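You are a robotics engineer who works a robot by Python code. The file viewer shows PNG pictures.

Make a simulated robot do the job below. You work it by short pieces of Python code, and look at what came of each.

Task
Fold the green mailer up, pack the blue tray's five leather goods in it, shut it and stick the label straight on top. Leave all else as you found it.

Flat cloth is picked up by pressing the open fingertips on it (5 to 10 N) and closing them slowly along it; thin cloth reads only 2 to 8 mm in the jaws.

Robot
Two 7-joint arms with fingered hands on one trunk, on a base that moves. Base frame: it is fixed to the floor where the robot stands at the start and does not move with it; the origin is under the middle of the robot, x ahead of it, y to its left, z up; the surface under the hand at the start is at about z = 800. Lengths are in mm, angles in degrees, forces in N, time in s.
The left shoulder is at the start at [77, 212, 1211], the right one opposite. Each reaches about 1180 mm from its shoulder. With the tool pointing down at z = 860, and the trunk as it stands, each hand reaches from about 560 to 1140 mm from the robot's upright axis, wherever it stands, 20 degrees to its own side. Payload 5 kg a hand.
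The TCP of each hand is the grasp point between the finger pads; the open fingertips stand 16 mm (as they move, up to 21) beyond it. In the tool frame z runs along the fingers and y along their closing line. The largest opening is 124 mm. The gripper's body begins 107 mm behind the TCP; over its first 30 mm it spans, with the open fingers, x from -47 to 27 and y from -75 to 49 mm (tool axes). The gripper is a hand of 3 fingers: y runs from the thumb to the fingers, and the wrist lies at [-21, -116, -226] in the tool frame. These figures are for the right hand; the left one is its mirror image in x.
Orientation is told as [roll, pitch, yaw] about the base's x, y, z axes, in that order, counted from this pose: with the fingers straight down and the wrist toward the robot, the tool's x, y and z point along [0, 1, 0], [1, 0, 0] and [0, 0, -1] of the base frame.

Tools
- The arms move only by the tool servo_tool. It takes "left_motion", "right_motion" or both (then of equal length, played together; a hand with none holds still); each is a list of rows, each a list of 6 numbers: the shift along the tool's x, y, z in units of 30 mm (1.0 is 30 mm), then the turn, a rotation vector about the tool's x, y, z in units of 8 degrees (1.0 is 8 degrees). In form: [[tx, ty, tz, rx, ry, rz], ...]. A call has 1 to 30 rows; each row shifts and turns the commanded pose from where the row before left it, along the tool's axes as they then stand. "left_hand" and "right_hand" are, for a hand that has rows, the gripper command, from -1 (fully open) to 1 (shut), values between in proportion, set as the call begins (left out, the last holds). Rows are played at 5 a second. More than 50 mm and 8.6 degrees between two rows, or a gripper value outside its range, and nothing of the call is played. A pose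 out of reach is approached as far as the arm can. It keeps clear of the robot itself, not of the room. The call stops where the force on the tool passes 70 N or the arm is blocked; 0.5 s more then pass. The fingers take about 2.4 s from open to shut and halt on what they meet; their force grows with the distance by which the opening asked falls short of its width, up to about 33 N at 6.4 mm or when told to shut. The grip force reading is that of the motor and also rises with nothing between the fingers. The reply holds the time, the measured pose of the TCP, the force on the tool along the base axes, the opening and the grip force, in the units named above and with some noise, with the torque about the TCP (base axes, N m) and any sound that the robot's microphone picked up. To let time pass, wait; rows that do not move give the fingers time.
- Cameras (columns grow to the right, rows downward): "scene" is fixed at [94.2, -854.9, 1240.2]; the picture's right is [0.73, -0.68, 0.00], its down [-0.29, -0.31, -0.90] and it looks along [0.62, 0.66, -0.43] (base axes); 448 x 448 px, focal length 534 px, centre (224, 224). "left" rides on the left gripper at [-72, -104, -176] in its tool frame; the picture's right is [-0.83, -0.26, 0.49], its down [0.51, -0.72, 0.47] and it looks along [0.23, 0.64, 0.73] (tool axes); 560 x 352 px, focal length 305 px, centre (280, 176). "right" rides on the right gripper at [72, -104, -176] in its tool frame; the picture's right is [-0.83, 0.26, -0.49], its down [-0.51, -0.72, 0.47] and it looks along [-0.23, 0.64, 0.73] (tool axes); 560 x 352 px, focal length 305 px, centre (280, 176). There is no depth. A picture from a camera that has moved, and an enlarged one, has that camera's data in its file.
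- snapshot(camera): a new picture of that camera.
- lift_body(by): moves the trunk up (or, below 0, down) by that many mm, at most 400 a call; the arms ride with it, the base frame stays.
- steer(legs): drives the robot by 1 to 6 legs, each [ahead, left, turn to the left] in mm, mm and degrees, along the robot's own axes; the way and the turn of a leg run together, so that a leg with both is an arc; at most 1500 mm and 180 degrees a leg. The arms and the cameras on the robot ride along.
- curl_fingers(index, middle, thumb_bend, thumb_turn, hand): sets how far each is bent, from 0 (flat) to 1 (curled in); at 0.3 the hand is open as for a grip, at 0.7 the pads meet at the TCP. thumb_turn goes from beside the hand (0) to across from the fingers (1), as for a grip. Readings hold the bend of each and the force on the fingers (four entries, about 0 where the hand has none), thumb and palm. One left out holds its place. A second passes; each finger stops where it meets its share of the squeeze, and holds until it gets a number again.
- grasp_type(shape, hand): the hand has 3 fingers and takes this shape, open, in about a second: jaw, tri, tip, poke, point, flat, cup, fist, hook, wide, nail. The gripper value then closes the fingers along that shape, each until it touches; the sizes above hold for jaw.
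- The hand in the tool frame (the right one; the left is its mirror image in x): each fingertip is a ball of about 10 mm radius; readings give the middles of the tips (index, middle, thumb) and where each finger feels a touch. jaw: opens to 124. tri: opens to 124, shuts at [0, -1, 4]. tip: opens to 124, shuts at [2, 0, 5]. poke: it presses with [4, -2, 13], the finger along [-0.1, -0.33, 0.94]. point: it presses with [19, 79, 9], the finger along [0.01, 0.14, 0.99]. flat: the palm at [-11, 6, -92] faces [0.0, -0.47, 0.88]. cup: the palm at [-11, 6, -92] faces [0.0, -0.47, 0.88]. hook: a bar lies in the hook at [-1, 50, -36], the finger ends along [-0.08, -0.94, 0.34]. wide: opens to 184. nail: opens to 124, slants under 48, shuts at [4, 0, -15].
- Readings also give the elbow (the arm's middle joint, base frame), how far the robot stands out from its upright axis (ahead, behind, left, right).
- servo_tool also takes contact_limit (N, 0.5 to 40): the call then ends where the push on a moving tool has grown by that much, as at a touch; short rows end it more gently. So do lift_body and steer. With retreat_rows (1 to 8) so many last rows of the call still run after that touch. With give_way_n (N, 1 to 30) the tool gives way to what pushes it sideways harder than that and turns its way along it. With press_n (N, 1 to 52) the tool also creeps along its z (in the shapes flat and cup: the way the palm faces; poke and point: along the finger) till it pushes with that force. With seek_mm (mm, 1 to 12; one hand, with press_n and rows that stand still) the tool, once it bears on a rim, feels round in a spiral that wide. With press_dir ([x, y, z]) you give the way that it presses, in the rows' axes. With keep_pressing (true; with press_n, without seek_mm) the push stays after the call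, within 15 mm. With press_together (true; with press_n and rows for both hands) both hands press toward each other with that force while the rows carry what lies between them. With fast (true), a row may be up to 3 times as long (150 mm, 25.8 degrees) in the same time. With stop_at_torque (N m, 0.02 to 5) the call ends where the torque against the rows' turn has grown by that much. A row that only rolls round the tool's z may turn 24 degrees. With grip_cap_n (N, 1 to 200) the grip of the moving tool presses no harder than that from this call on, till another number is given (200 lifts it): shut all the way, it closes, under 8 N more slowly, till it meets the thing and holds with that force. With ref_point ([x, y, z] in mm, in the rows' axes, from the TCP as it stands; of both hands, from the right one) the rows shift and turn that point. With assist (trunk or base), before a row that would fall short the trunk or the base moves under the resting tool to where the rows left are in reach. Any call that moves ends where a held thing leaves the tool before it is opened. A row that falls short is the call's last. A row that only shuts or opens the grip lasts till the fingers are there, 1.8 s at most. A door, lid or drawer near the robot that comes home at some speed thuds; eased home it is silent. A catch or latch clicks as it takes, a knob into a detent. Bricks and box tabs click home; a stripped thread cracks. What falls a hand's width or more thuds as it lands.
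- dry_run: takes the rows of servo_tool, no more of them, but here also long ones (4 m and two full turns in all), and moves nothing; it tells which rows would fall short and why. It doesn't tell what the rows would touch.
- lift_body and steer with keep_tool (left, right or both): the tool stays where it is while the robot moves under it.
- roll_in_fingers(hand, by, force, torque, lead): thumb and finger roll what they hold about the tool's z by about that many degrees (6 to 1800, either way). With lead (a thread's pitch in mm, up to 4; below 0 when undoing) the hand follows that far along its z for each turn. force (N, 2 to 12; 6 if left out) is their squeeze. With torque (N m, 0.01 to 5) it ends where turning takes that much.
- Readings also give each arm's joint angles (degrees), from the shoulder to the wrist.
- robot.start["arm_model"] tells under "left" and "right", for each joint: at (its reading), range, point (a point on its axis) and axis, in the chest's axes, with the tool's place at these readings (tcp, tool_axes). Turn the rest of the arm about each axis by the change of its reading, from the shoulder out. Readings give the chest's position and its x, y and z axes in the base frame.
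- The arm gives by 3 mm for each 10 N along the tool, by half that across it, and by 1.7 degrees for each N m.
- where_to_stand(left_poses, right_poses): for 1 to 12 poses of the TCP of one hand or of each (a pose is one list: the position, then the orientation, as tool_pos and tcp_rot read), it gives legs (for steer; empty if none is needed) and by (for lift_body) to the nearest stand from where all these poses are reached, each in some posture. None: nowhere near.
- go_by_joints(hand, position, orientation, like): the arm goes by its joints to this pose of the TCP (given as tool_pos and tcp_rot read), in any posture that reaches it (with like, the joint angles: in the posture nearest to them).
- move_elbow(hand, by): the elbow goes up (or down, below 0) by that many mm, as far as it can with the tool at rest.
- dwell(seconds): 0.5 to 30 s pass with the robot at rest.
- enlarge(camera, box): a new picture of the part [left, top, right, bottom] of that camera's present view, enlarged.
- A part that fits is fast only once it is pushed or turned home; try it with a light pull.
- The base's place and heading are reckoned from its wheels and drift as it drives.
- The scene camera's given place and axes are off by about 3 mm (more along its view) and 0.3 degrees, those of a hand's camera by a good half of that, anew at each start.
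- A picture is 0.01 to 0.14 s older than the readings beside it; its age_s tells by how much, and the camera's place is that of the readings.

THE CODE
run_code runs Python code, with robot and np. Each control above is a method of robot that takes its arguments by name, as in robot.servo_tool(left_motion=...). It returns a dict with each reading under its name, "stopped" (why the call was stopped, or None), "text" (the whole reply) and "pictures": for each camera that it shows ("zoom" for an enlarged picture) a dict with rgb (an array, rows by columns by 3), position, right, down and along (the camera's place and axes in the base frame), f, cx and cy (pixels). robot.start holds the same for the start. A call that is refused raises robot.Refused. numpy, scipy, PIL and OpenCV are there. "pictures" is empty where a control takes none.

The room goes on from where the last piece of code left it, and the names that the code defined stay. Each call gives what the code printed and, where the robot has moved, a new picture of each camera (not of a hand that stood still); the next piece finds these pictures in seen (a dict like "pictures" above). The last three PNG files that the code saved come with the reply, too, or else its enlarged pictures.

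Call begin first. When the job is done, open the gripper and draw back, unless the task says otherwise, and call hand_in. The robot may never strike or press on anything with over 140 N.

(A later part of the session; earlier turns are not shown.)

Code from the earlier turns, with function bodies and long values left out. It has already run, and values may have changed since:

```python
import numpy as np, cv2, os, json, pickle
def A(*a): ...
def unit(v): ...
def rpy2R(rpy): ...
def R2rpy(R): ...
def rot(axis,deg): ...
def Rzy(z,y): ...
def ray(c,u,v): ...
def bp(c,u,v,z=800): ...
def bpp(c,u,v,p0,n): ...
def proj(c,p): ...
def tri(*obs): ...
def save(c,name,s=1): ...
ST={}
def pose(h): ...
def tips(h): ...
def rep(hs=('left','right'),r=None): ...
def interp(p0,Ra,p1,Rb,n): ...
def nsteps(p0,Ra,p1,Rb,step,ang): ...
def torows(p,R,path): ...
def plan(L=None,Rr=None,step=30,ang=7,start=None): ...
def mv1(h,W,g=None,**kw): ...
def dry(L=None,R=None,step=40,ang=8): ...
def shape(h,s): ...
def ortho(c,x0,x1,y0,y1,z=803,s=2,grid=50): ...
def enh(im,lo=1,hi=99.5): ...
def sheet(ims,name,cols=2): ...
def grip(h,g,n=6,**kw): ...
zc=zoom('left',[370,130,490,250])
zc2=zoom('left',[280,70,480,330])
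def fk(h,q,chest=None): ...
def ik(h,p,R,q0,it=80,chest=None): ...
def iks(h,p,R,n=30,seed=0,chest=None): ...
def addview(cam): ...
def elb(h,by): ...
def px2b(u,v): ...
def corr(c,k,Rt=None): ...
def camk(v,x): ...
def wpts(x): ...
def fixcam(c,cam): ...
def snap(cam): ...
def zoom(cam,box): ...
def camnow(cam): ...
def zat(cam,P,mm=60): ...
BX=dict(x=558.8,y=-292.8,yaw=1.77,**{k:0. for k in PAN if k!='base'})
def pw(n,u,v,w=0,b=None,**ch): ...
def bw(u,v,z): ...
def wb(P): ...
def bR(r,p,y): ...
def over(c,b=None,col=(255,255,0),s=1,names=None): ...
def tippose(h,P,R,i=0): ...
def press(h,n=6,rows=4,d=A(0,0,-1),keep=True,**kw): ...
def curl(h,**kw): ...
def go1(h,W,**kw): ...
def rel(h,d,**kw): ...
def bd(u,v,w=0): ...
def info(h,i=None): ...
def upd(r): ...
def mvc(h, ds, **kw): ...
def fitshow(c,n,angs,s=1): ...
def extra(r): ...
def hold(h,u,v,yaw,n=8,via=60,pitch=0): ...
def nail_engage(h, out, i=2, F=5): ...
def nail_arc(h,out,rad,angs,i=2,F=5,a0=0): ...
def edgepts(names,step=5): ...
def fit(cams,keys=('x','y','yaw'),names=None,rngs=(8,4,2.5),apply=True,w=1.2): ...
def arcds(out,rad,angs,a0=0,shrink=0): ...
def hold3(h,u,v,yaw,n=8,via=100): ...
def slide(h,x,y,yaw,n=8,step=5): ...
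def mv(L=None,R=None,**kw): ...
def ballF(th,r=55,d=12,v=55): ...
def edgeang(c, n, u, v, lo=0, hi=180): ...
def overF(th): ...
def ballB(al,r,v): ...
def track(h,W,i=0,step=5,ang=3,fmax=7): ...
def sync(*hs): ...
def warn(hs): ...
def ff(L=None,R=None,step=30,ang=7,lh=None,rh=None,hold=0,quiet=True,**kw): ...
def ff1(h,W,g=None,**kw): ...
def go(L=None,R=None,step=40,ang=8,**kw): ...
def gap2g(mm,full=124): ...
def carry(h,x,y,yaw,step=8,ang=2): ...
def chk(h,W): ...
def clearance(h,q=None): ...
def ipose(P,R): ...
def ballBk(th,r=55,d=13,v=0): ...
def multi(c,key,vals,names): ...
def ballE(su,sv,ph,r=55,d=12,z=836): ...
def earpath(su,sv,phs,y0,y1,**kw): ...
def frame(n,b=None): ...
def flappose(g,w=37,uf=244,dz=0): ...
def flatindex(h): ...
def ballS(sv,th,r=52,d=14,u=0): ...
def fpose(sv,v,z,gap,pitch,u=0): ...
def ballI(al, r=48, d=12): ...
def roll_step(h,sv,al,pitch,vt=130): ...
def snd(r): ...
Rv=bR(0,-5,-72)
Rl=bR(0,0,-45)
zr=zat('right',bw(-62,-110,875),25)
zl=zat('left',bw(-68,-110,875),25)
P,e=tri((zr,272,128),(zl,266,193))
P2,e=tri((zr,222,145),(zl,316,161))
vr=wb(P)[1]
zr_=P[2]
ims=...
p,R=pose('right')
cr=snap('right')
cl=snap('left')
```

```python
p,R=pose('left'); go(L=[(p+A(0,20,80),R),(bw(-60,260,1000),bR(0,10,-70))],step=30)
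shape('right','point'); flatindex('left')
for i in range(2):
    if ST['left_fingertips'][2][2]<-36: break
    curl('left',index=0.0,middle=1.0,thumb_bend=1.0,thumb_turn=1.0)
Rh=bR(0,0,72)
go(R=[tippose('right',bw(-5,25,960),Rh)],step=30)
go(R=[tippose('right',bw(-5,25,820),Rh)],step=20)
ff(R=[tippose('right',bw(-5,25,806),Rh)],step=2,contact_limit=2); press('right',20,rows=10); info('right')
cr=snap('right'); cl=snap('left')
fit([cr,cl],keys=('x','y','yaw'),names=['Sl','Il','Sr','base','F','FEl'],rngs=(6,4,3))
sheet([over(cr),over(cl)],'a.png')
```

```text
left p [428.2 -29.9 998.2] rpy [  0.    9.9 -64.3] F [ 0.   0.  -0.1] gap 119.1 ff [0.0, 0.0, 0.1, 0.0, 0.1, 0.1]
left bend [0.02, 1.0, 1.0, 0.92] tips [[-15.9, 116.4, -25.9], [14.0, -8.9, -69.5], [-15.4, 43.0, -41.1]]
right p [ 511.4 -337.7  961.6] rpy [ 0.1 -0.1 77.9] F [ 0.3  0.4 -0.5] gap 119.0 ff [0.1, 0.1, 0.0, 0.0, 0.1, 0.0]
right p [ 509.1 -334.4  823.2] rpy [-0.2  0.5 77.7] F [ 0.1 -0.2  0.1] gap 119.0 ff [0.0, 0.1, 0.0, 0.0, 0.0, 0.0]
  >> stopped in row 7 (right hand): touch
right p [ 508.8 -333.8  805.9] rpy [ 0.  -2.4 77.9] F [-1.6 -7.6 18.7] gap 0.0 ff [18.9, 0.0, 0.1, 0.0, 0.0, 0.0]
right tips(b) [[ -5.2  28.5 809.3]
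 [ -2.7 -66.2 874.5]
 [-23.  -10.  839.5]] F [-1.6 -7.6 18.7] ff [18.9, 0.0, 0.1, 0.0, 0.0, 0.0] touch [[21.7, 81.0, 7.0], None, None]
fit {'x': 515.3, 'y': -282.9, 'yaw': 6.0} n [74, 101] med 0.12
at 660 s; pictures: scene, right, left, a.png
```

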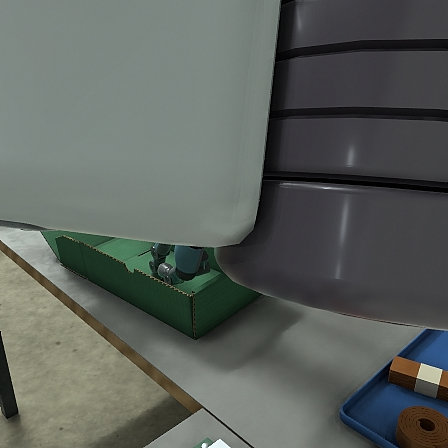

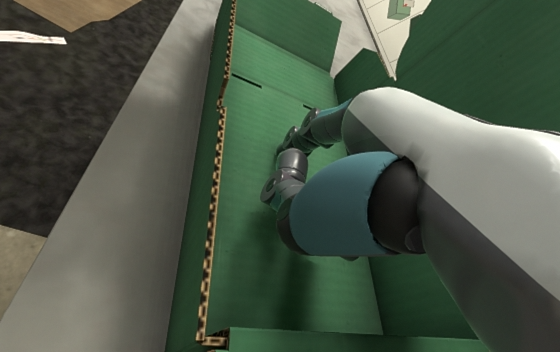

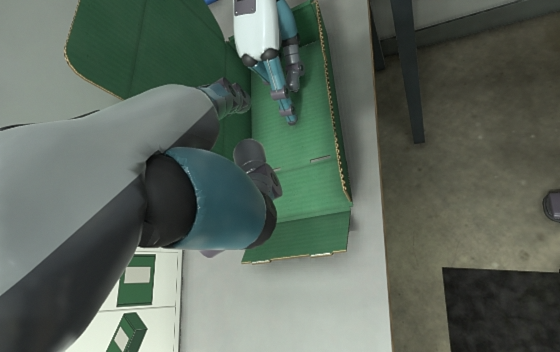

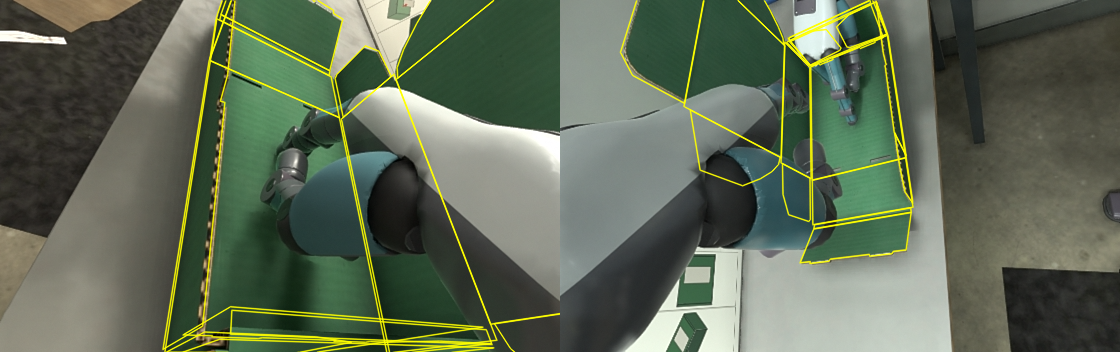

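```python
TI=np.array(ST['left_fingertips'][0])
def earL(n,phs,y0,y1,pitch=12):
    s=-1 if n=='FEl' else 1
    return [ipose(pw(n,s*(76+38),114.5+55,-12,**{n:ph}),bR(0,pitch,-(y0+(y1-y0)*np.clip(ph,0,130)/130))) for ph in phs]
W=earL('FEl',[-15],70,95); W=[(W[0][0]+A(0,0,90),W[0][1])]+W
WB_=[ipose(bw(-36,225,900),bR(0,12,-85)),ipose(bw(115,225,900),bR(0,12,-108)),ipose(bw(115,172,842),bR(0,12,-108))]+earL('BEl',[-14],108,85)
chk('left',W+earL('FEl',[45,90,130],70,95)+WB_+earL('BEl',[45,90,130],108,85))
go(L=W,step=30); info('left',0)
ff(L=earL('FEl',range(0,91,10),70,95),step=10,ang=4); info('left',0)
ff(L=earL('FEl',[100,110,120,131],70,95),step=8,ang=4,hold=3); info('left',0)
i1=fitshow(snap('right'),'FEl',[120,130,140])
ff(L=earL('FEl',[110,90,70,60],70,95),step=12,ang=4,hold=2); info('left',0)
i2=fitshow(zat('right',bw(-40,114,840),55),'FEl',[80,90,100])
sheet([i1,i2,fitshow(snap('left'),'FEl',[80,90,100])],'a.png')
```

```text
True [ 144   64 -126  141   81  -49   13] elbow [ 196  453 1296] {}
True [ 135   61 -130  138   66  -43   19] elbow [ 225  442 1259] {}
True [ 137   57 -131  127   85  -39   -6] elbow [ 253  420 1281] {}
True [ 135   50 -127  119   97  -39  -21] elbow [ 299  381 1284] {}
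True [ 133   44 -124  115  102  -41  -29] elbow [ 333  346 1280] {}
True [ 143   65 -128  124  102  -48  -29] elbow [ 195  456 1286] {}
True [ 131   46 -118   86  125  -63  -75] elbow [ 325  357 1271] {}
True [ 126   41 -118   85  124  -57  -73] elbow [ 356  322 1246] {'card': 57}
True [ 127   41 -118   86  124  -56  -71] elbow [ 356  322 1246] {}
True [ 132   46 -124  101  117  -48  -55] elbow [ 321  360 1270] {}
True [ 135   45 -128  109  110  -40  -37] elbow [ 322  355 1293] {}
True [ 138   41 -131  111  104  -35  -22] elbow [ 340  328 1312] {}
left p [355.  -14.  834.4] rpy [ -0.1  12.2 -64. ] F [-0.7  0.3  0.3] gap 60.6 ff [0.0, 0.1, 0.0, 0.0, 0.1, 0.0]
left tips(b) [-104.7  164.2  838.7] F [-0.7  0.3  0.3] ff [0.0, 0.1, 0.0, 0.0, 0.1, 0.0] touch None
left tips(b) [-20.8 125.5 845.2] F [ 0.  -0.1  0.2] ff [0.9, 0.0, 0.0, 0.1, 0.1, 0.0] touch [[-9.7, 130.9, -29.5], None, None]
left tips(b) [-37.3  95.3 837.1] F [1.4 0.7 0.7] ff [0.9, 0.1, 0.1, 0.0, 0.0, 0.0] touch [[-32.9, 120.8, -20.1], None, None]
left tips(b) [-39.6 153.  842.5] F [ 0.5 -0.2 -0.1] ff [0.0, 0.0, 0.0, 0.0, 0.0, 0.0] touch None
at 673 s; pictures: scene, right, left, a.png
```

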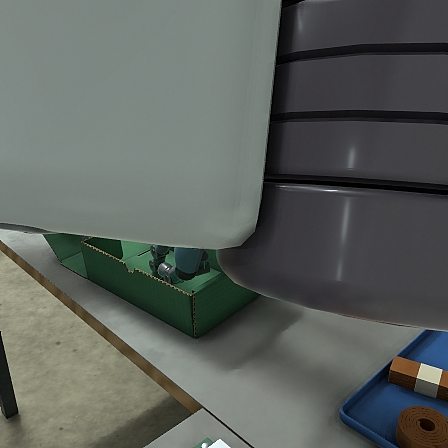

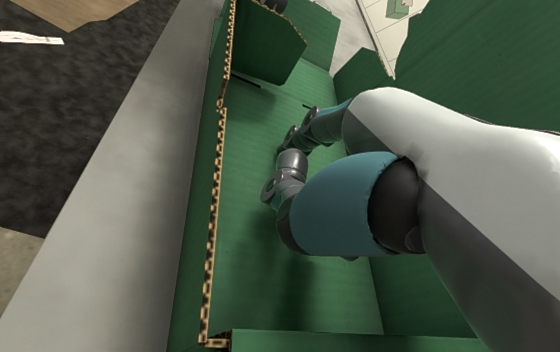

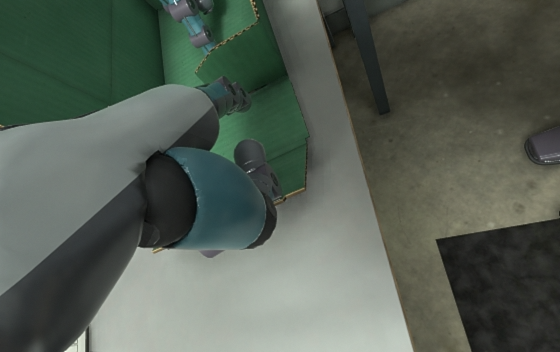

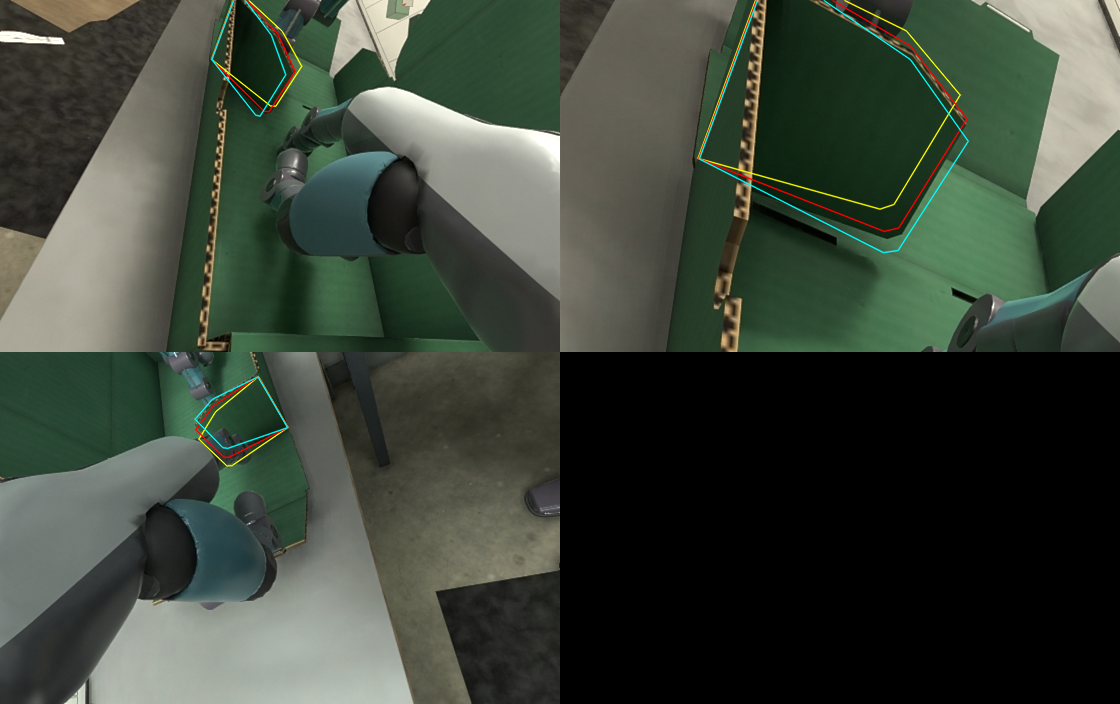

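```python
BX['FEl']=91
go(L=WB_,step=25); info('left',0)
ff(L=earL('BEl',range(0,91,10),108,85),step=10,ang=4); info('left',0)
ff(L=earL('BEl',[100,110,120,128],108,85),step=8,ang=4,hold=3); info('left',0)
i1=fitshow(snap('right'),'BEl',[120,130,140])
ff(L=earL('BEl',[110,90,70],108,85)+[ipose(bw(20,200,890),bR(0,12,-90))],step=12,ang=4)
BX['BEl']=88
go(L=[(bw(10,290,950),bR(0,20,-75))],step=30)
z=zat('left',bw(0,114,850),70)
sheet([i1,fitshow(zat('right',bw(40,114,840),55),'BEl',[80,90,100]),multi(z,'BEl',[80,90],['BEl','FEl']),over(snap('left'))],'a.png')
```

```text
left p [643.3   6.5 831. ] rpy [   0.3   11.9 -101.9] F [-0.4  0.6  0.3] gap 60.5 ff [0.0, 0.1, 0.1, 0.0, 0.0, 0.1]
left tips(b) [103.7 163.7 835.9] F [-0.4  0.6  0.3] ff [0.0, 0.1, 0.1, 0.0, 0.0, 0.1] touch None
left tips(b) [ 20.9 124.8 842. ] F [ 0.2  0.9 -0.1] ff [1.0, 0.0, 0.0, 0.0, 0.1, 0.0] touch [[-11.4, 130.2, -28.7], None, None]
left tips(b) [ 29.8  84.7 847.8] F [ 0.1  0.3 -0.1] ff [1.0, 0.0, 0.1, 0.0, 0.0, 0.0] touch [[-5.9, 133.9, -36.4], None, None]
left p [496.    6.8 948.7] rpy [  0.   20.3 -69.2] F [0.7 0.6 0.4] gap 60.8 ff [0.0, 0.1, 0.0, 0.0, 0.0, 0.1]
at 691 s; pictures: scene, right, left, a.png
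```

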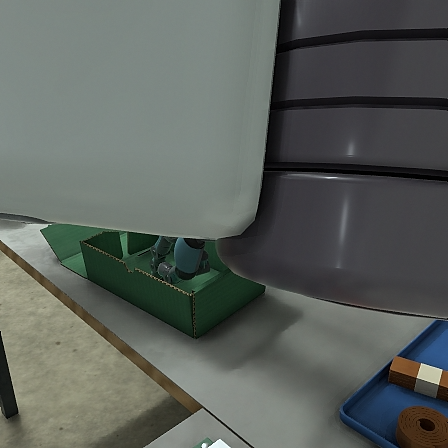

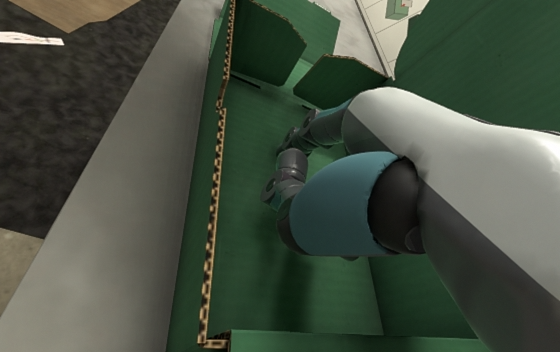

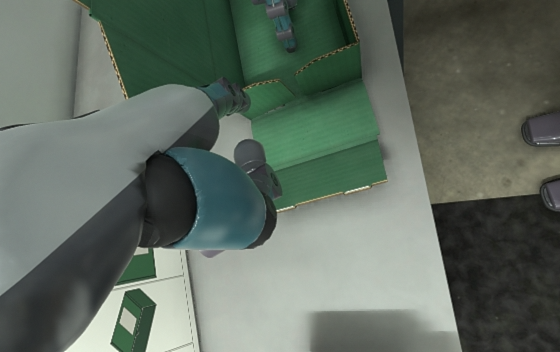

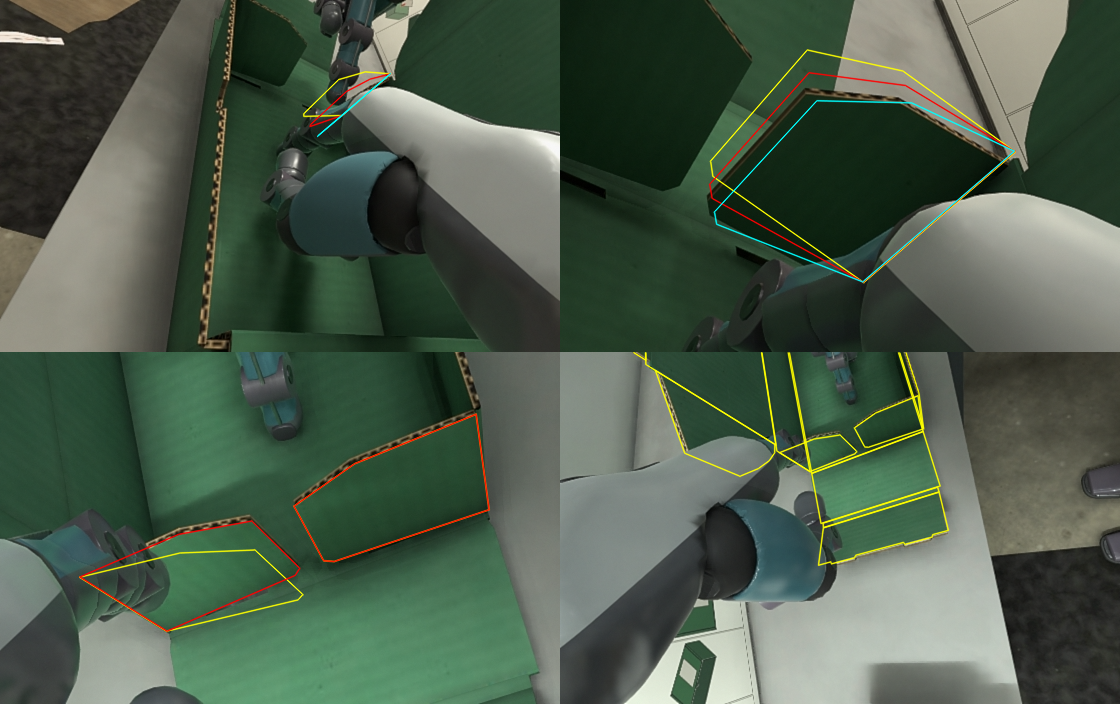

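```python
BX['BEl']=92
Rs=bR(0,22,-97)
W0=[ipose(bw(0,266,900),Rs),ipose(bw(0,266,860),Rs)]
for nm,pt in dict(IP=A(-21,7,-34),MCP=A(-21,-30,-62)).items(): print(nm,ipose(bw(0,266,816),Rs)[0]+Rs@pt)
chk('left',W0+[ipose(bw(0,266,816),Rs),ipose(ballS(1,90),bR(0,8,-90))])
go(L=W0,step=25)
r=ff(L=[ipose(bw(0,266,822),Rs)],step=5,contact_limit=2); info('left',0)
assert not r['stopped']
ff(L=[ipose(bw(0,245,817),Rs),ipose(bw(0,220,816),bR(0,16,-94)),ipose(bw(0,200,816),bR(0,10,-90)),ipose(bw(0,182,817),bR(0,6,-90))],step=4,ang=2,hold=4); info('left',0)
i0=snap('left'); i1=snap('right')
Rs=bR(0,6,-90)
ff(L=[ipose(ballS(1,t),Rs) for t in(35,45,55,65,75,83,88)],step=5,hold=4); info('left',0)
BX.update(Sl=88,Ml=19,Il=19)
sheet([i0,i1,over(snap('left')),over(snap('right'))],'a.png')
```

```text
IP [484.2  83.3 861.5]
MCP [484.6 107.1 901.3]
True [ 139   60 -121  114  105  -63  -44] elbow [ 233  434 1289] {}
True [ 136   59 -122  113  102  -59  -44] elbow [ 242  430 1276] {}
True [ 132   58 -124  112  100  -55  -44] elbow [ 252  425 1260] {}
True [ 128   52 -119  114  102  -42  -32] elbow [ 290  396 1248] {}
left p [505.5 102.1 875.7] rpy [  0.1  22.  -91.2] F [-0.2  0.3  0.4] gap 60.8 ff [0.0, 0.0, 0.0, 0.0, 0.1, 0.0]
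left tips(b) [ -0.2 267.1 821.7] F [-0.2  0.2  0.5] ff [0.0, 0.0, 0.1, 0.0, 0.0, 0.0] touch None
left tips(b) [ -1.6 174.  826.5] F [ 0.6  1.1 -1.1] ff [1.9, 0.0, 0.0, 0.1, 0.1, 0.0] touch [[-16.4, 118.1, -59.9], None, None]
left tips(b) [  4.6 133.2 853.9] F [-0.5  1.8 -0.1] ff [1.4, 0.0, 0.0, 0.0, 0.0, 0.1] touch [[-4.8, 128.4, -29.4], None, None]
at 707 s; pictures: scene, left, a.png
```

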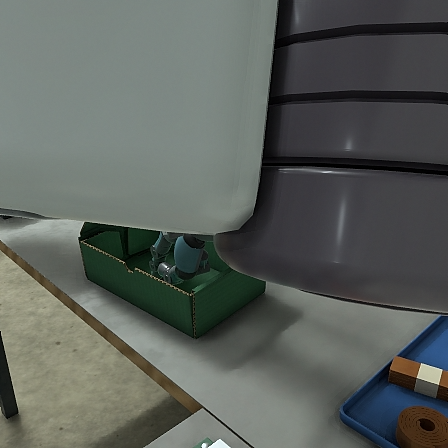

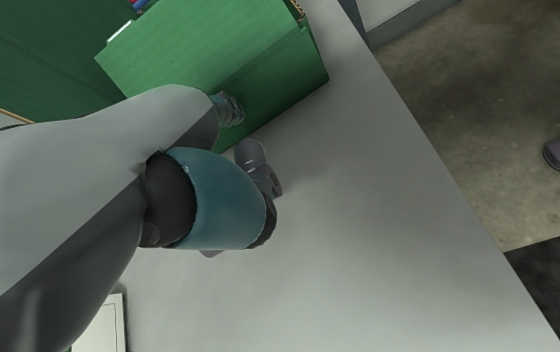

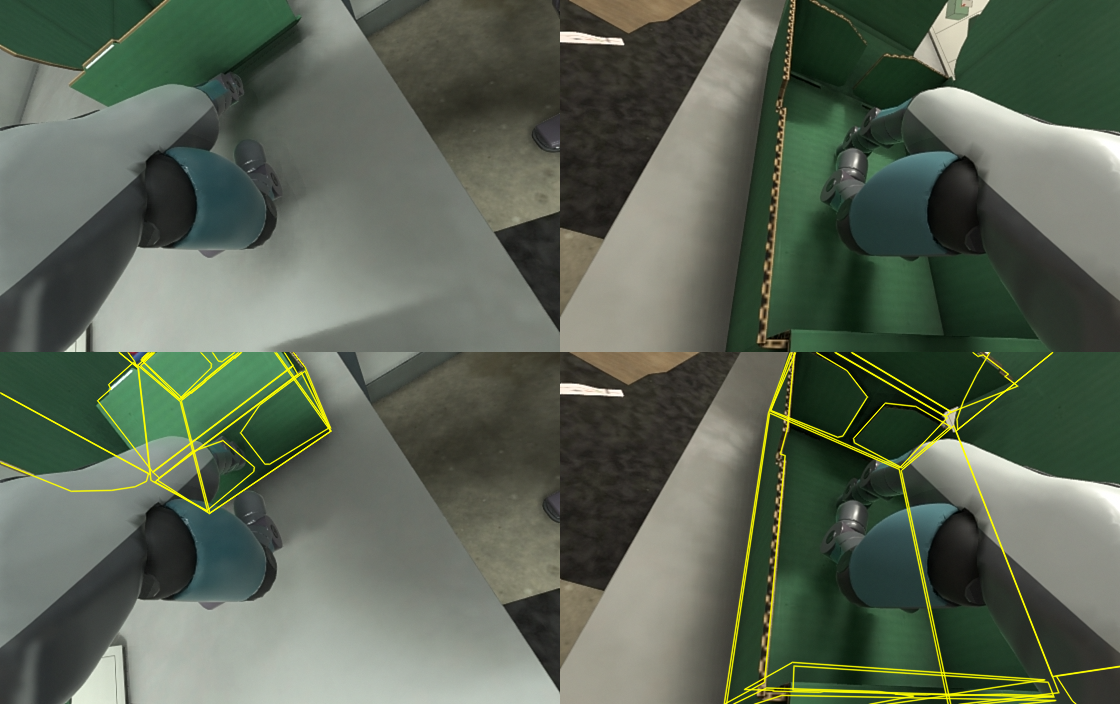

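```python
ff(L=[ipose(bw(0,175,850),Rs),ipose(bw(0,215,880),Rs),(bw(0,290,980),bR(0,-10,-90))],step=15)
shape('left','jaw'); grip('left',gap2g(80),n=8); print(ST['left_fingertips'],ST['left_finger_gap'])
W0=[fpose(1,185,915,80,-20)]
W1=[fpose(1,150,916,80,-20),fpose(1,120,922,80,-20)]+[fpose(1,*ballI(a),80,-20) for a in(-55,-45,-35,-20)]
chk('left',W0+W1[-1:]+[fpose(1,*ballI(60),30,-5)])
go(L=W0,step=20); i0=snap('left')
ff(L=W1,step=6,hold=3); info('left')
BX.update(Sl=90,Ml=35,Il=35)
cr=snap('right'); cl=snap('left')
sheet([i0,cr,cl],'a.png')
```

```text
>> left_mean force: [-0.03, 0.07, -0.01] | right_mean force: [0.66, -1.73, 20.06] | right_still pressing with: 20 | right_touch: [[22.1, 82.9, 6.6], -, -]
[[-8.6, 48.9, 5.0], [15.3, 50.1, 4.4], [0.5, -49.8, 4.4]] 80.2
True [ 116   65 -105  117  133  -33  -65] elbow [ 207  456 1196] {}
True [ 119   52 -111  116  126  -22  -52] elbow [ 296  391 1206] {}
True [ 133   38 -128  113  113  -18  -31] elbow [ 362  306 1289] {}
left p [486.9 -51.  902. ] rpy [  0.  -20.  -84.1] F [ 0.3 -0.2  0.3] gap 80.3 ff [0.0, 0.1, 0.1, 0.0, 0.0, 0.0]
left tips(b) [[-15.6  70.5 903.4]
 [  9.3  70.  904.5]
 [ -5.8 164.3 869.6]] F [ 0.4 -0.3  2. ] ff [0.1, 1.4, 0.1, 0.0, 0.1, 0.0] touch [None, [10.3, 48.7, 15.8], None]
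at 723 s; pictures: scene, left, a.png
```

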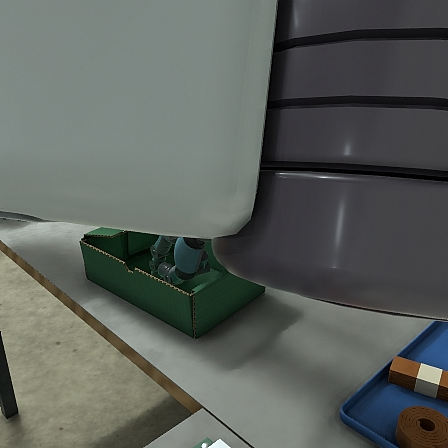

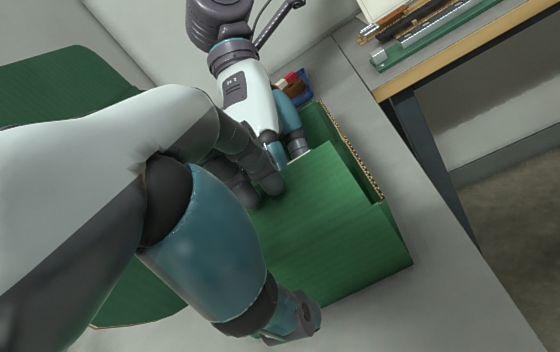

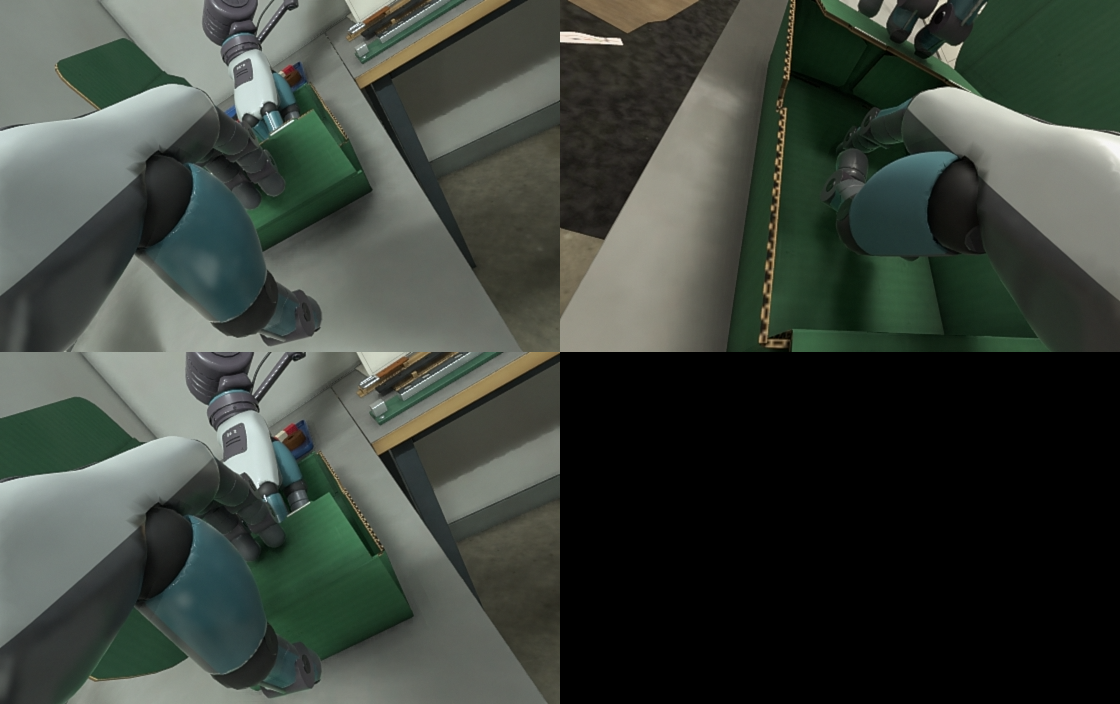

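```python
grip('left',gap2g(60),n=3)
for al,pit,vt in[(-10,-21,130),(10,-19,130),(30,-13,129),(50,-7,128),(65,-3,127.5),(77,0,127.5),(86,0,127.5)]:
    roll_step('left',1,al,pit,vt)
    if np.linalg.norm(ST['left_ft_force'])>14: break
grip('left',1,n=6,grip_cap_n=6); info('left'); print(ST['left_finger_gap'])
BX.update(Ml=85,Il=95)
cr=snap('right'); cl=snap('left')
sheet([cr,cl,enh(zat('right',bw(-35,111,804),25)['rgb']),enh(zat('left',bw(-62,110,875),25)['rgb'])],'a.png')
```

```text
>> left_mean force: [0.01, 0.45, 1.9] | left_touch: [-, [12.2, 36.5, 16.2], -] | right_mean force: [0.93, -1.51, 20.7] | right_still pressing with: 20 | right_touch: [[22.6, 80.8, 6.6], -, -]
-10 46 45.7 left tips(b) [[-12.8  68.3 895.2]
 [ 11.2  67.4 895.9]
 [ -4.  130.2 872. ]] F [0.4 1.2 1.3] ff [0.1, 1.4, 0.0, 0.0, 0.0, 0.0] touch [None, [12.8, 31.5, 16.6], None]
10 50 48.7 left tips(b) [[-14.3  64.9 876.9]
 [ 11.3  63.4 875.9]
 [ -4.6 130.2 854.6]] F [-0.6 -1.   1.8] ff [0.1, 1.8, 0.0, 0.0, 0.1, 0.1] touch [None, [16.9, 32.9, 15.6], None]
30 45 42.4 left tips(b) [[-12.2  65.3 860.7]
 [ 11.7  65.3 860.8]
 [ -4.5 128.1 847.2]] F [-0.7 -1.   1. ] ff [0.0, 1.6, 0.0, 0.0, 0.0, 0.0] touch [None, [21.2, 29.4, 15.5], None]
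50 35 33.1 left tips(b) [[-13.4  77.3 846.9]
 [  9.3  77.2 847.2]
 [ -5.7 126.9 841. ]] F [0.1 2.1 2.2] ff [1.5, 0.4, 0.1, 0.0, 2.9, 0.0] touch [[-8.2, 17.5, 8.0], [14.2, 15.9, 8.6], [0.6, -16.5, 3.3]]
65 25 22.5 left tips(b) [[-14.9  85.7 836.5]
 [  9.   83.4 836.4]
 [ -5.3 126.7 834.9]] F [0.2 0.4 3.3] ff [0.9, 0.8, 0.1, 0.1, 2.2, 0.1] touch [[-8.6, 12.4, 7.1], [14.9, 12.5, 6.5], [0.3, -12.3, 4.7]]
77 16 16.3 left tips(b) [[-14.7  94.4 831.1]
 [ 11.   92.9 832.6]
 [ -4.9 126.5 832.7]] F [1.8 2.4 4.2] ff [1.6, 0.9, 0.0, 0.0, 4.2, 0.0] touch [[-9.4, 7.0, 5.5], [15.7, 7.3, 5.4], [0.0, -7.5, 2.6]]
86 9 12.4 left tips(b) [[-14.  100.7 827.9]
 [ 10.5  99.9 829.5]
 [ -5.6 125.5 831.9]] F [1.5 2.1 3.1] ff [8.9, 5.3, 0.0, 0.0, 16.5, 0.1] touch [[-9.3, 5.7, 4.4], [15.7, 5.8, 3.1], [-0.1, -4.4, 1.4]]
  >> left_mean force: [1.23, 0.54, 2.7] | left_touch: [[-8.0, 4.7, 3.8], [15.2, 5.1, 3.4], [0.1, -5.1, 3.5]] | right_mean force: [0.61, -3.65, 19.28] | right_still pressing with: 20 | right_touch: [[21.3, 81.8, 7.5], -, -]
left tips(b) [[-15.   97.6 828.1]
 [  8.3  98.7 828.8]
 [ -7.  125.1 828.6]] F [ 1.6 -0.6  3.2] ff [1.2, 1.7, 0.0, 0.0, 2.6, 0.1] touch [[-8.0, 4.7, 3.8], [15.2, 5.1, 3.4], [0.1, -5.1, 3.5]]
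12.6
at 739 s; pictures: scene, left, a.png
```

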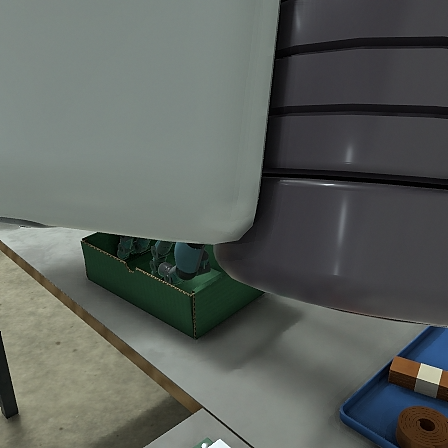

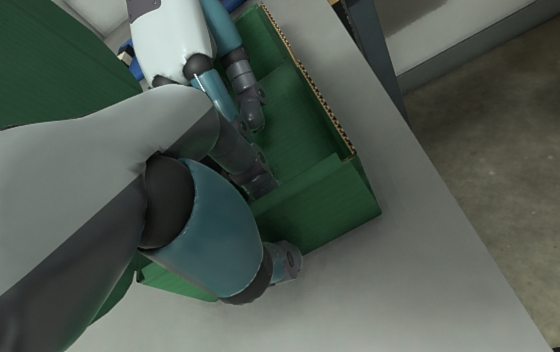

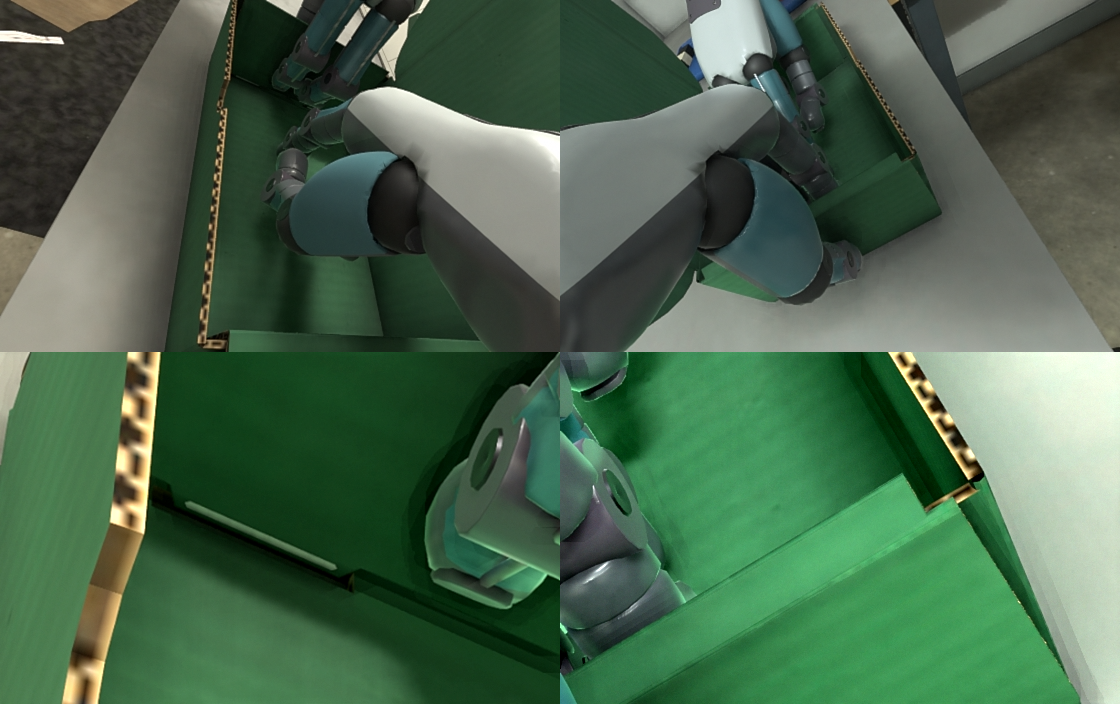

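```python
mvc('right',[A(0,0,10)]*3+[A(0,-4,25)]*4)
Rr=bR(0,0,45)
go(R=[tippose('right',bw(-52,40,935),Rr),tippose('right',bw(-52,100,905),Rr)],step=20); info('left')
zl=zat('left',bw(-62,110,875),25); zr=zat('right',bw(-68,110,875),25)
sheet([enh(zl['rgb']),enh(zr['rgb'])],'a.png')
```

```text
right p [ 421.2 -260.   903.3] rpy [ 0.1  0.1 51.3] F [-1.  -0.7 -0.2] gap 119.1 ff [0.1, 0.1, 0.1, 0.1, 0.0, 0.0]
left tips(b) [[-14.   99.1 826.8]
 [  9.3 100.2 827.4]
 [ -6.  126.6 827.3]] F [ 0.3 -0.4 -0.7] ff [1.6, 1.5, 0.0, 0.0, 2.8, 0.0] touch [[-8.2, 5.5, 4.2], [15.3, 4.7, 2.8], [-0.3, -4.5, 2.2]]
at 744 s; pictures: scene, right, a.png
```

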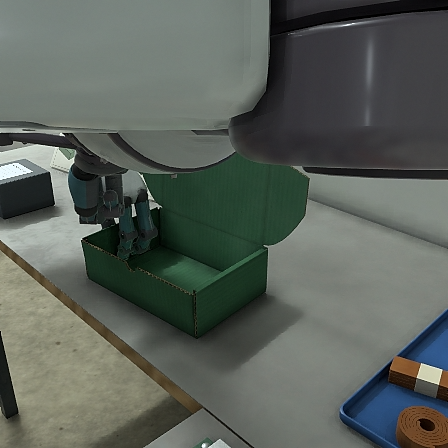

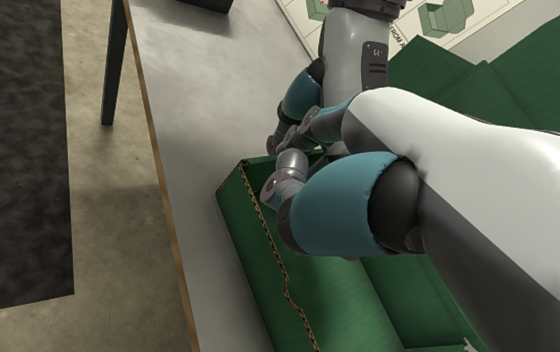

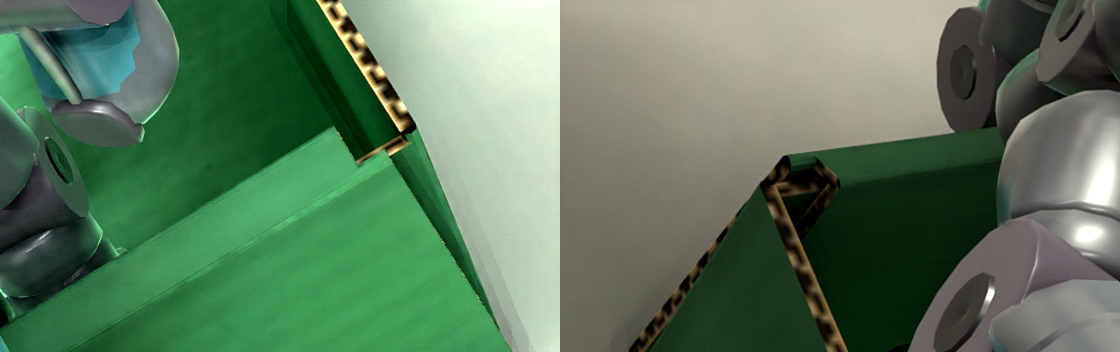

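```python
P,e=tri((zl,333,127),(zr,279,181)); print('ridge',wb(P),e)
P2,e=tri((zl,385,153),(zr,227,157)); print('outer top',wb(P2),e)
vr=wb(P)[1]; zr_=P[2]
go(R=[tippose('right',bw(-50,vr-2,zr_+15),Rr)],step=5); info('right',0)
r=ff(R=[tippose('right',bw(-50,vr-2,zr_+2),Rr)],step=1.5,contact_limit=2); info('right',0)
ims=[]
for n in(12,24,32):
    r=press('right',n,rows=8,keep=False); print(snd(r)); info('right',0); info('left')
    ims+=[enh(zat('left',bw(-62,110,875),25)['rgb']),enh(zat('right',bw(-68,110,875),25)['rgb'])]
    if snd(r): break
sheet(ims,'a.png')
```

```text
ridge [-70.7 109.2 875.1] [0.0, 0.0]
outer top [-75.  115.6 872. ] [0.1, 0.1]
right p [ 421.1 -255.7  890. ] rpy [-0.3  0.  51.2] F [ 0.3  1.2 -0.1] gap 119.1 ff [0.0, 0.0, 0.0, 0.1, 0.0, 0.1]
right tips(b) [-50.4 105.6 889.6] F [ 0.3  1.2 -0.1] ff [0.0, 0.0, 0.0, 0.1, 0.0, 0.1] touch None
  >> stopped in row 6 (right hand): touch
right tips(b) [-48.1 104.1 885.4] F [-0.2 -0.3  0.1] ff [0.4, 0.0, 0.0, 0.0, 0.1, 0.0] touch [[22.2, 81.6, 8.2], None, None]
right p [ 420.9 -253.6  880.4] rpy [ 0.1 -2.1 51.3] F [ 0.1 -2.6 12.2] gap 0.1 ff [13.0, 0.0, 0.0, 0.0, 0.0, 0.1]
[]
right tips(b) [-48.5 108.2 883. ] F [ 0.1 -2.6 12.2] ff [13.0, 0.0, 0.0, 0.0, 0.0, 0.1] touch [[18.1, 84.5, 7.2], None, None]
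left tips(b) [[-13.8 100.3 825.8]
 [  9.1 100.3 827. ]
 [ -6.2 126.7 826.9]] F [ 0.   1.4 -0.3] ff [1.2, 1.0, 0.0, 0.0, 3.1, 0.0] touch [[-7.7, 4.7, 4.2], [14.6, 3.7, 3.3], [-0.2, -5.5, 2.9]]
  >> heard: click, click
right p [ 421.2 -253.3  875.8] rpy [ 0.1 -4.  51.3] F [-2.2 -2.6 23.1] gap 0.1 ff [24.4, 0.1, 0.0, 0.0, 0.0, 0.0]
['heard: click, click']
right tips(b) [-48.3 108.3 881. ] F [-2.2 -2.6 23.1] ff [24.4, 0.1, 0.0, 0.0, 0.0, 0.0] touch [[17.1, 86.1, 6.4], None, None]
left tips(b) [[-13.6  99.9 826.7]
 [  9.7 100.4 827. ]
 [ -5.3 127.7 827.4]] F [1.4 1.6 0.6] ff [0.8, 0.9, 0.0, 0.0, 3.4, 0.0] touch [[-7.9, 3.7, 3.2], [14.5, 3.8, 3.0], [0.1, -6.1, 3.8]]
at 751 s; pictures: scene, right, a.png
```

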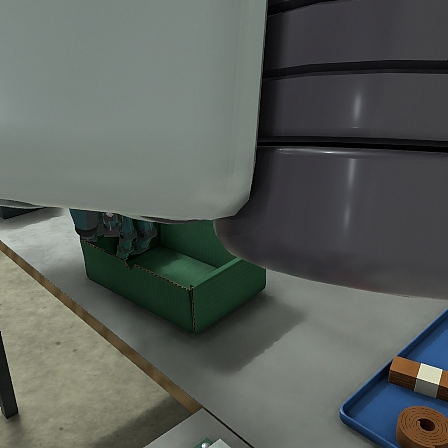

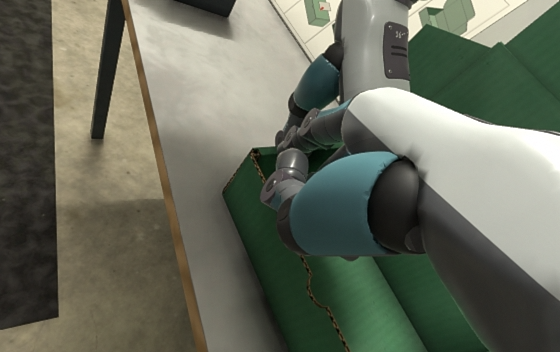

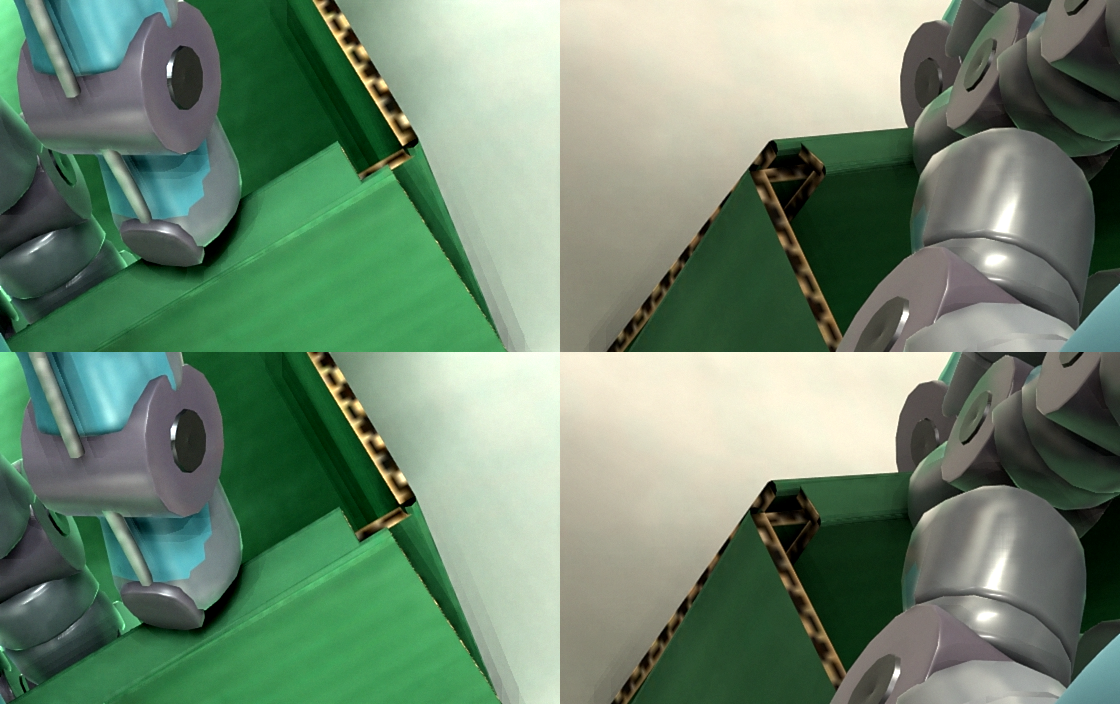

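```python
mvc('right',[A(0,0,3)]*4+[A(0,-5,15)]*2)
grip('left',gap2g(45),n=6,grip_cap_n=200)
p,R=pose('right'); go(R=[(p+A(0,-60,50),R),(bw(-40,-230,1020),bR(0,15,55))],step=25)
p,R=pose('left'); go(L=[(p+A(0,0,100),R),(bw(-40,200,1020),bR(0,15,-55))],step=25)
shape('right','jaw')
BX.update(Ml=90,Il=90,BEl=90,FEl=90)
elb('right',250)
cr=snap('right'); cl=snap('left'); cs=snap('scene')
fit([cr,cl,cs],keys=('x','y','yaw'),names=['Sl','Sr','base','F'],rngs=(6,4,3))
fit([cr,cl,cs],keys=('B','L','F'),names=['F','B','L','T','Dl','Dr'],rngs=(6,4,3),apply=False)
sheet([over(cr),over(cl),enh(zat('right',bw(0,111,820),60)['rgb']),enh(zat('left',bw(0,-111,820),60)['rgb'])],'a.png')
```

```text
>> left_mean force: [-0.08, -0.05, 0.2] | right_mean force: [0.1, -0.13, 0.19]
right p [ 499.5 -516.8 1020.1] rpy [ 0.2 14.9 61.3] F [ 0.5 -0.1 -0.6] gap 119.0 ff [0.0, 0.0, 0.0, 0.0, 0.0, 0.1]
left p [ 455.4  -87.2 1019.4] rpy [  0.2  15.2 -49. ] F [0.2 0.8 0.6] gap 44.2 ff [0.0, 0.0, 0.1, 0.0, 0.0, 0.1]
elbow [132.0, -814.2, 1358.9] [168.8, 65.1, -143.4, 114.4, 115.0, -56.7, -27.5]
fit {'x': 517.1, 'y': -284.2, 'yaw': 5.7} n [8, 31, 34] med 0.29
fit {'B': 85.0, 'L': 0.3, 'F': 86.7} n [20, 6, 1] med 0.68
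at 767 s; pictures: scene, right, left, a.png
```

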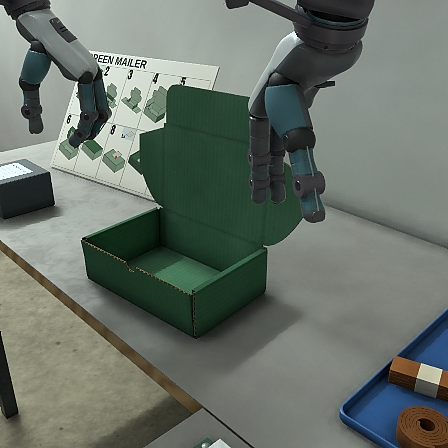

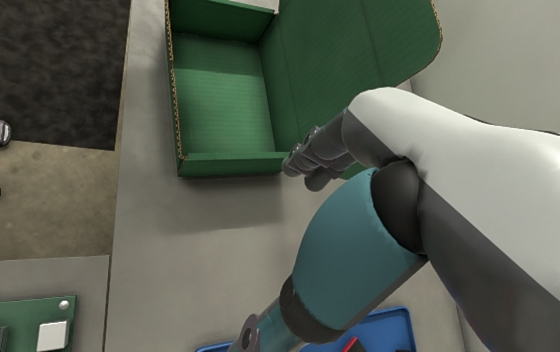

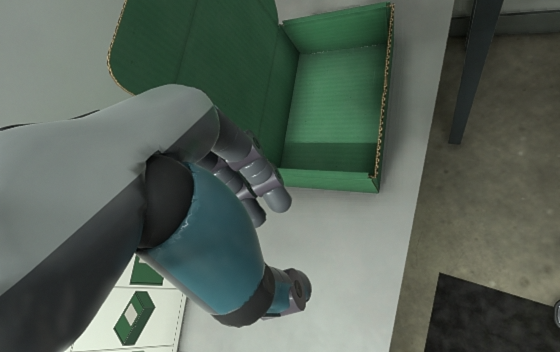

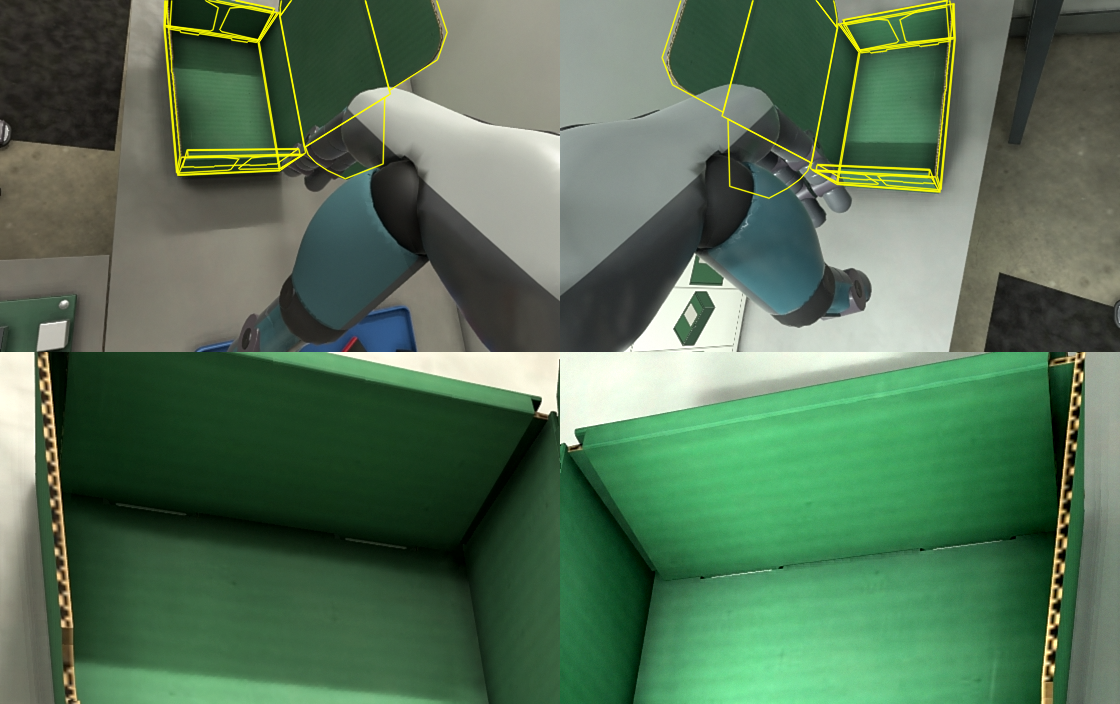

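```python
import inspect
print(BX)
c=snap('scene')
save(c['rgb'],'s0.png') if False else None
from PIL import Image
Image.fromarray(c['rgb']).resize((896,896),Image.LANCZOS).save('s0.png')
print(pose('left'),pose('right'))
```

```text
{'x': np.float64(517.1222537881157), 'y': np.float64(-284.17040978043775), 'yaw': np.float64(5.712946560470025), 'F': 87, 'B': 85, 'L': np.float64(-1.0854219760803863), 'T': 0.0, 'FEl': 90, 'BEl': 90, 'Dl': 0.0, 'Sl': 90, 'Ml': 90, 'Il': 90, 'FEr': 90, 'BEr': 90, 'Dr': 0, 'Sr': 90, 'Mr': 90, 'Ir': 90}
(array([ 455.3,  -87.1, 1019.1]), array([[ 0.8,  0.6, -0.2],
       [ 0.7, -0.7,  0.2],
       [ 0. , -0.3, -1. ]])) (array([ 499.3, -516.8, 1019.9]), array([[-0.9,  0.5, -0.1],
       [ 0.5,  0.8, -0.2],
       [ 0. , -0.3, -1. ]]))
at 769 s; pictures: s0.png
```

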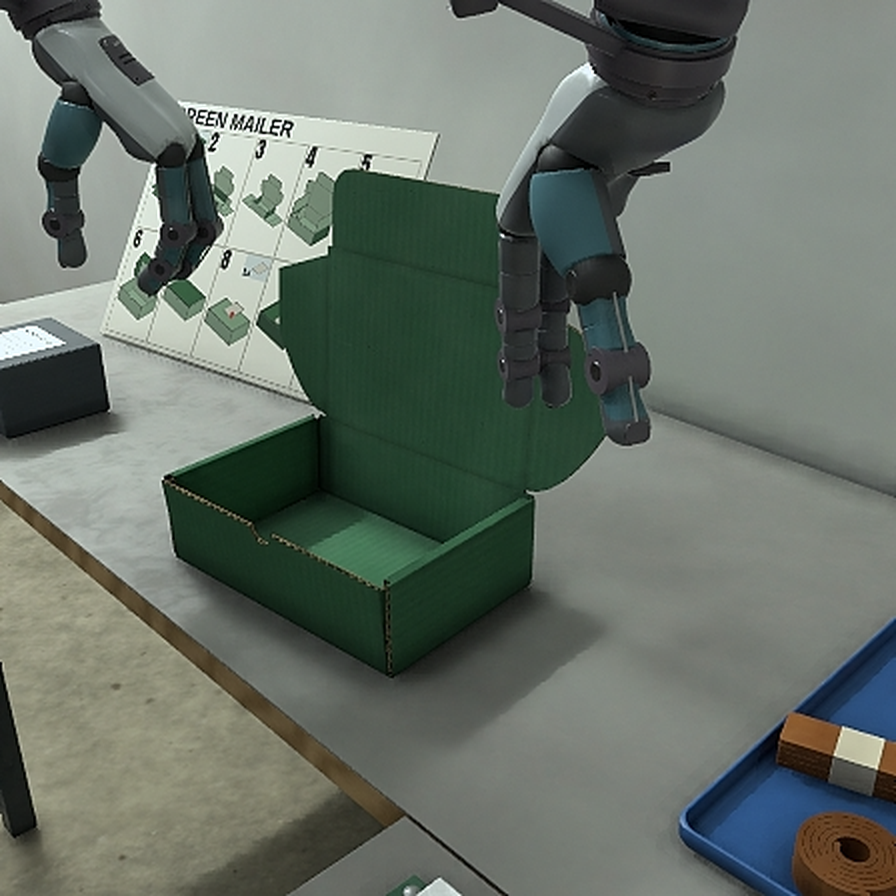

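```python
sheet([zc,zc2],'card.png',2)
chk('right',[(A(600,-680,1050),rpy2R(0,0,0))])
chk('right',[(A(600,-680,1050),rpy2R(0,0,-30))])
print(ST['right_joint angles'],ST['right_elbow'])
print({k:v for k,v in ST.items() if 'base' in k or 'chest' in k})
```

```text
Traceback (most recent call last):
  File "code110", line 2, in <module>
    chk('right',[(A(600,-680,1050),rpy2R(0,0,0))])
                                   ~~~~~^^^^^^^
TypeError: rpy2R() takes 1 positional argument but 3 were given
at 769 s; pictures: card.png
```

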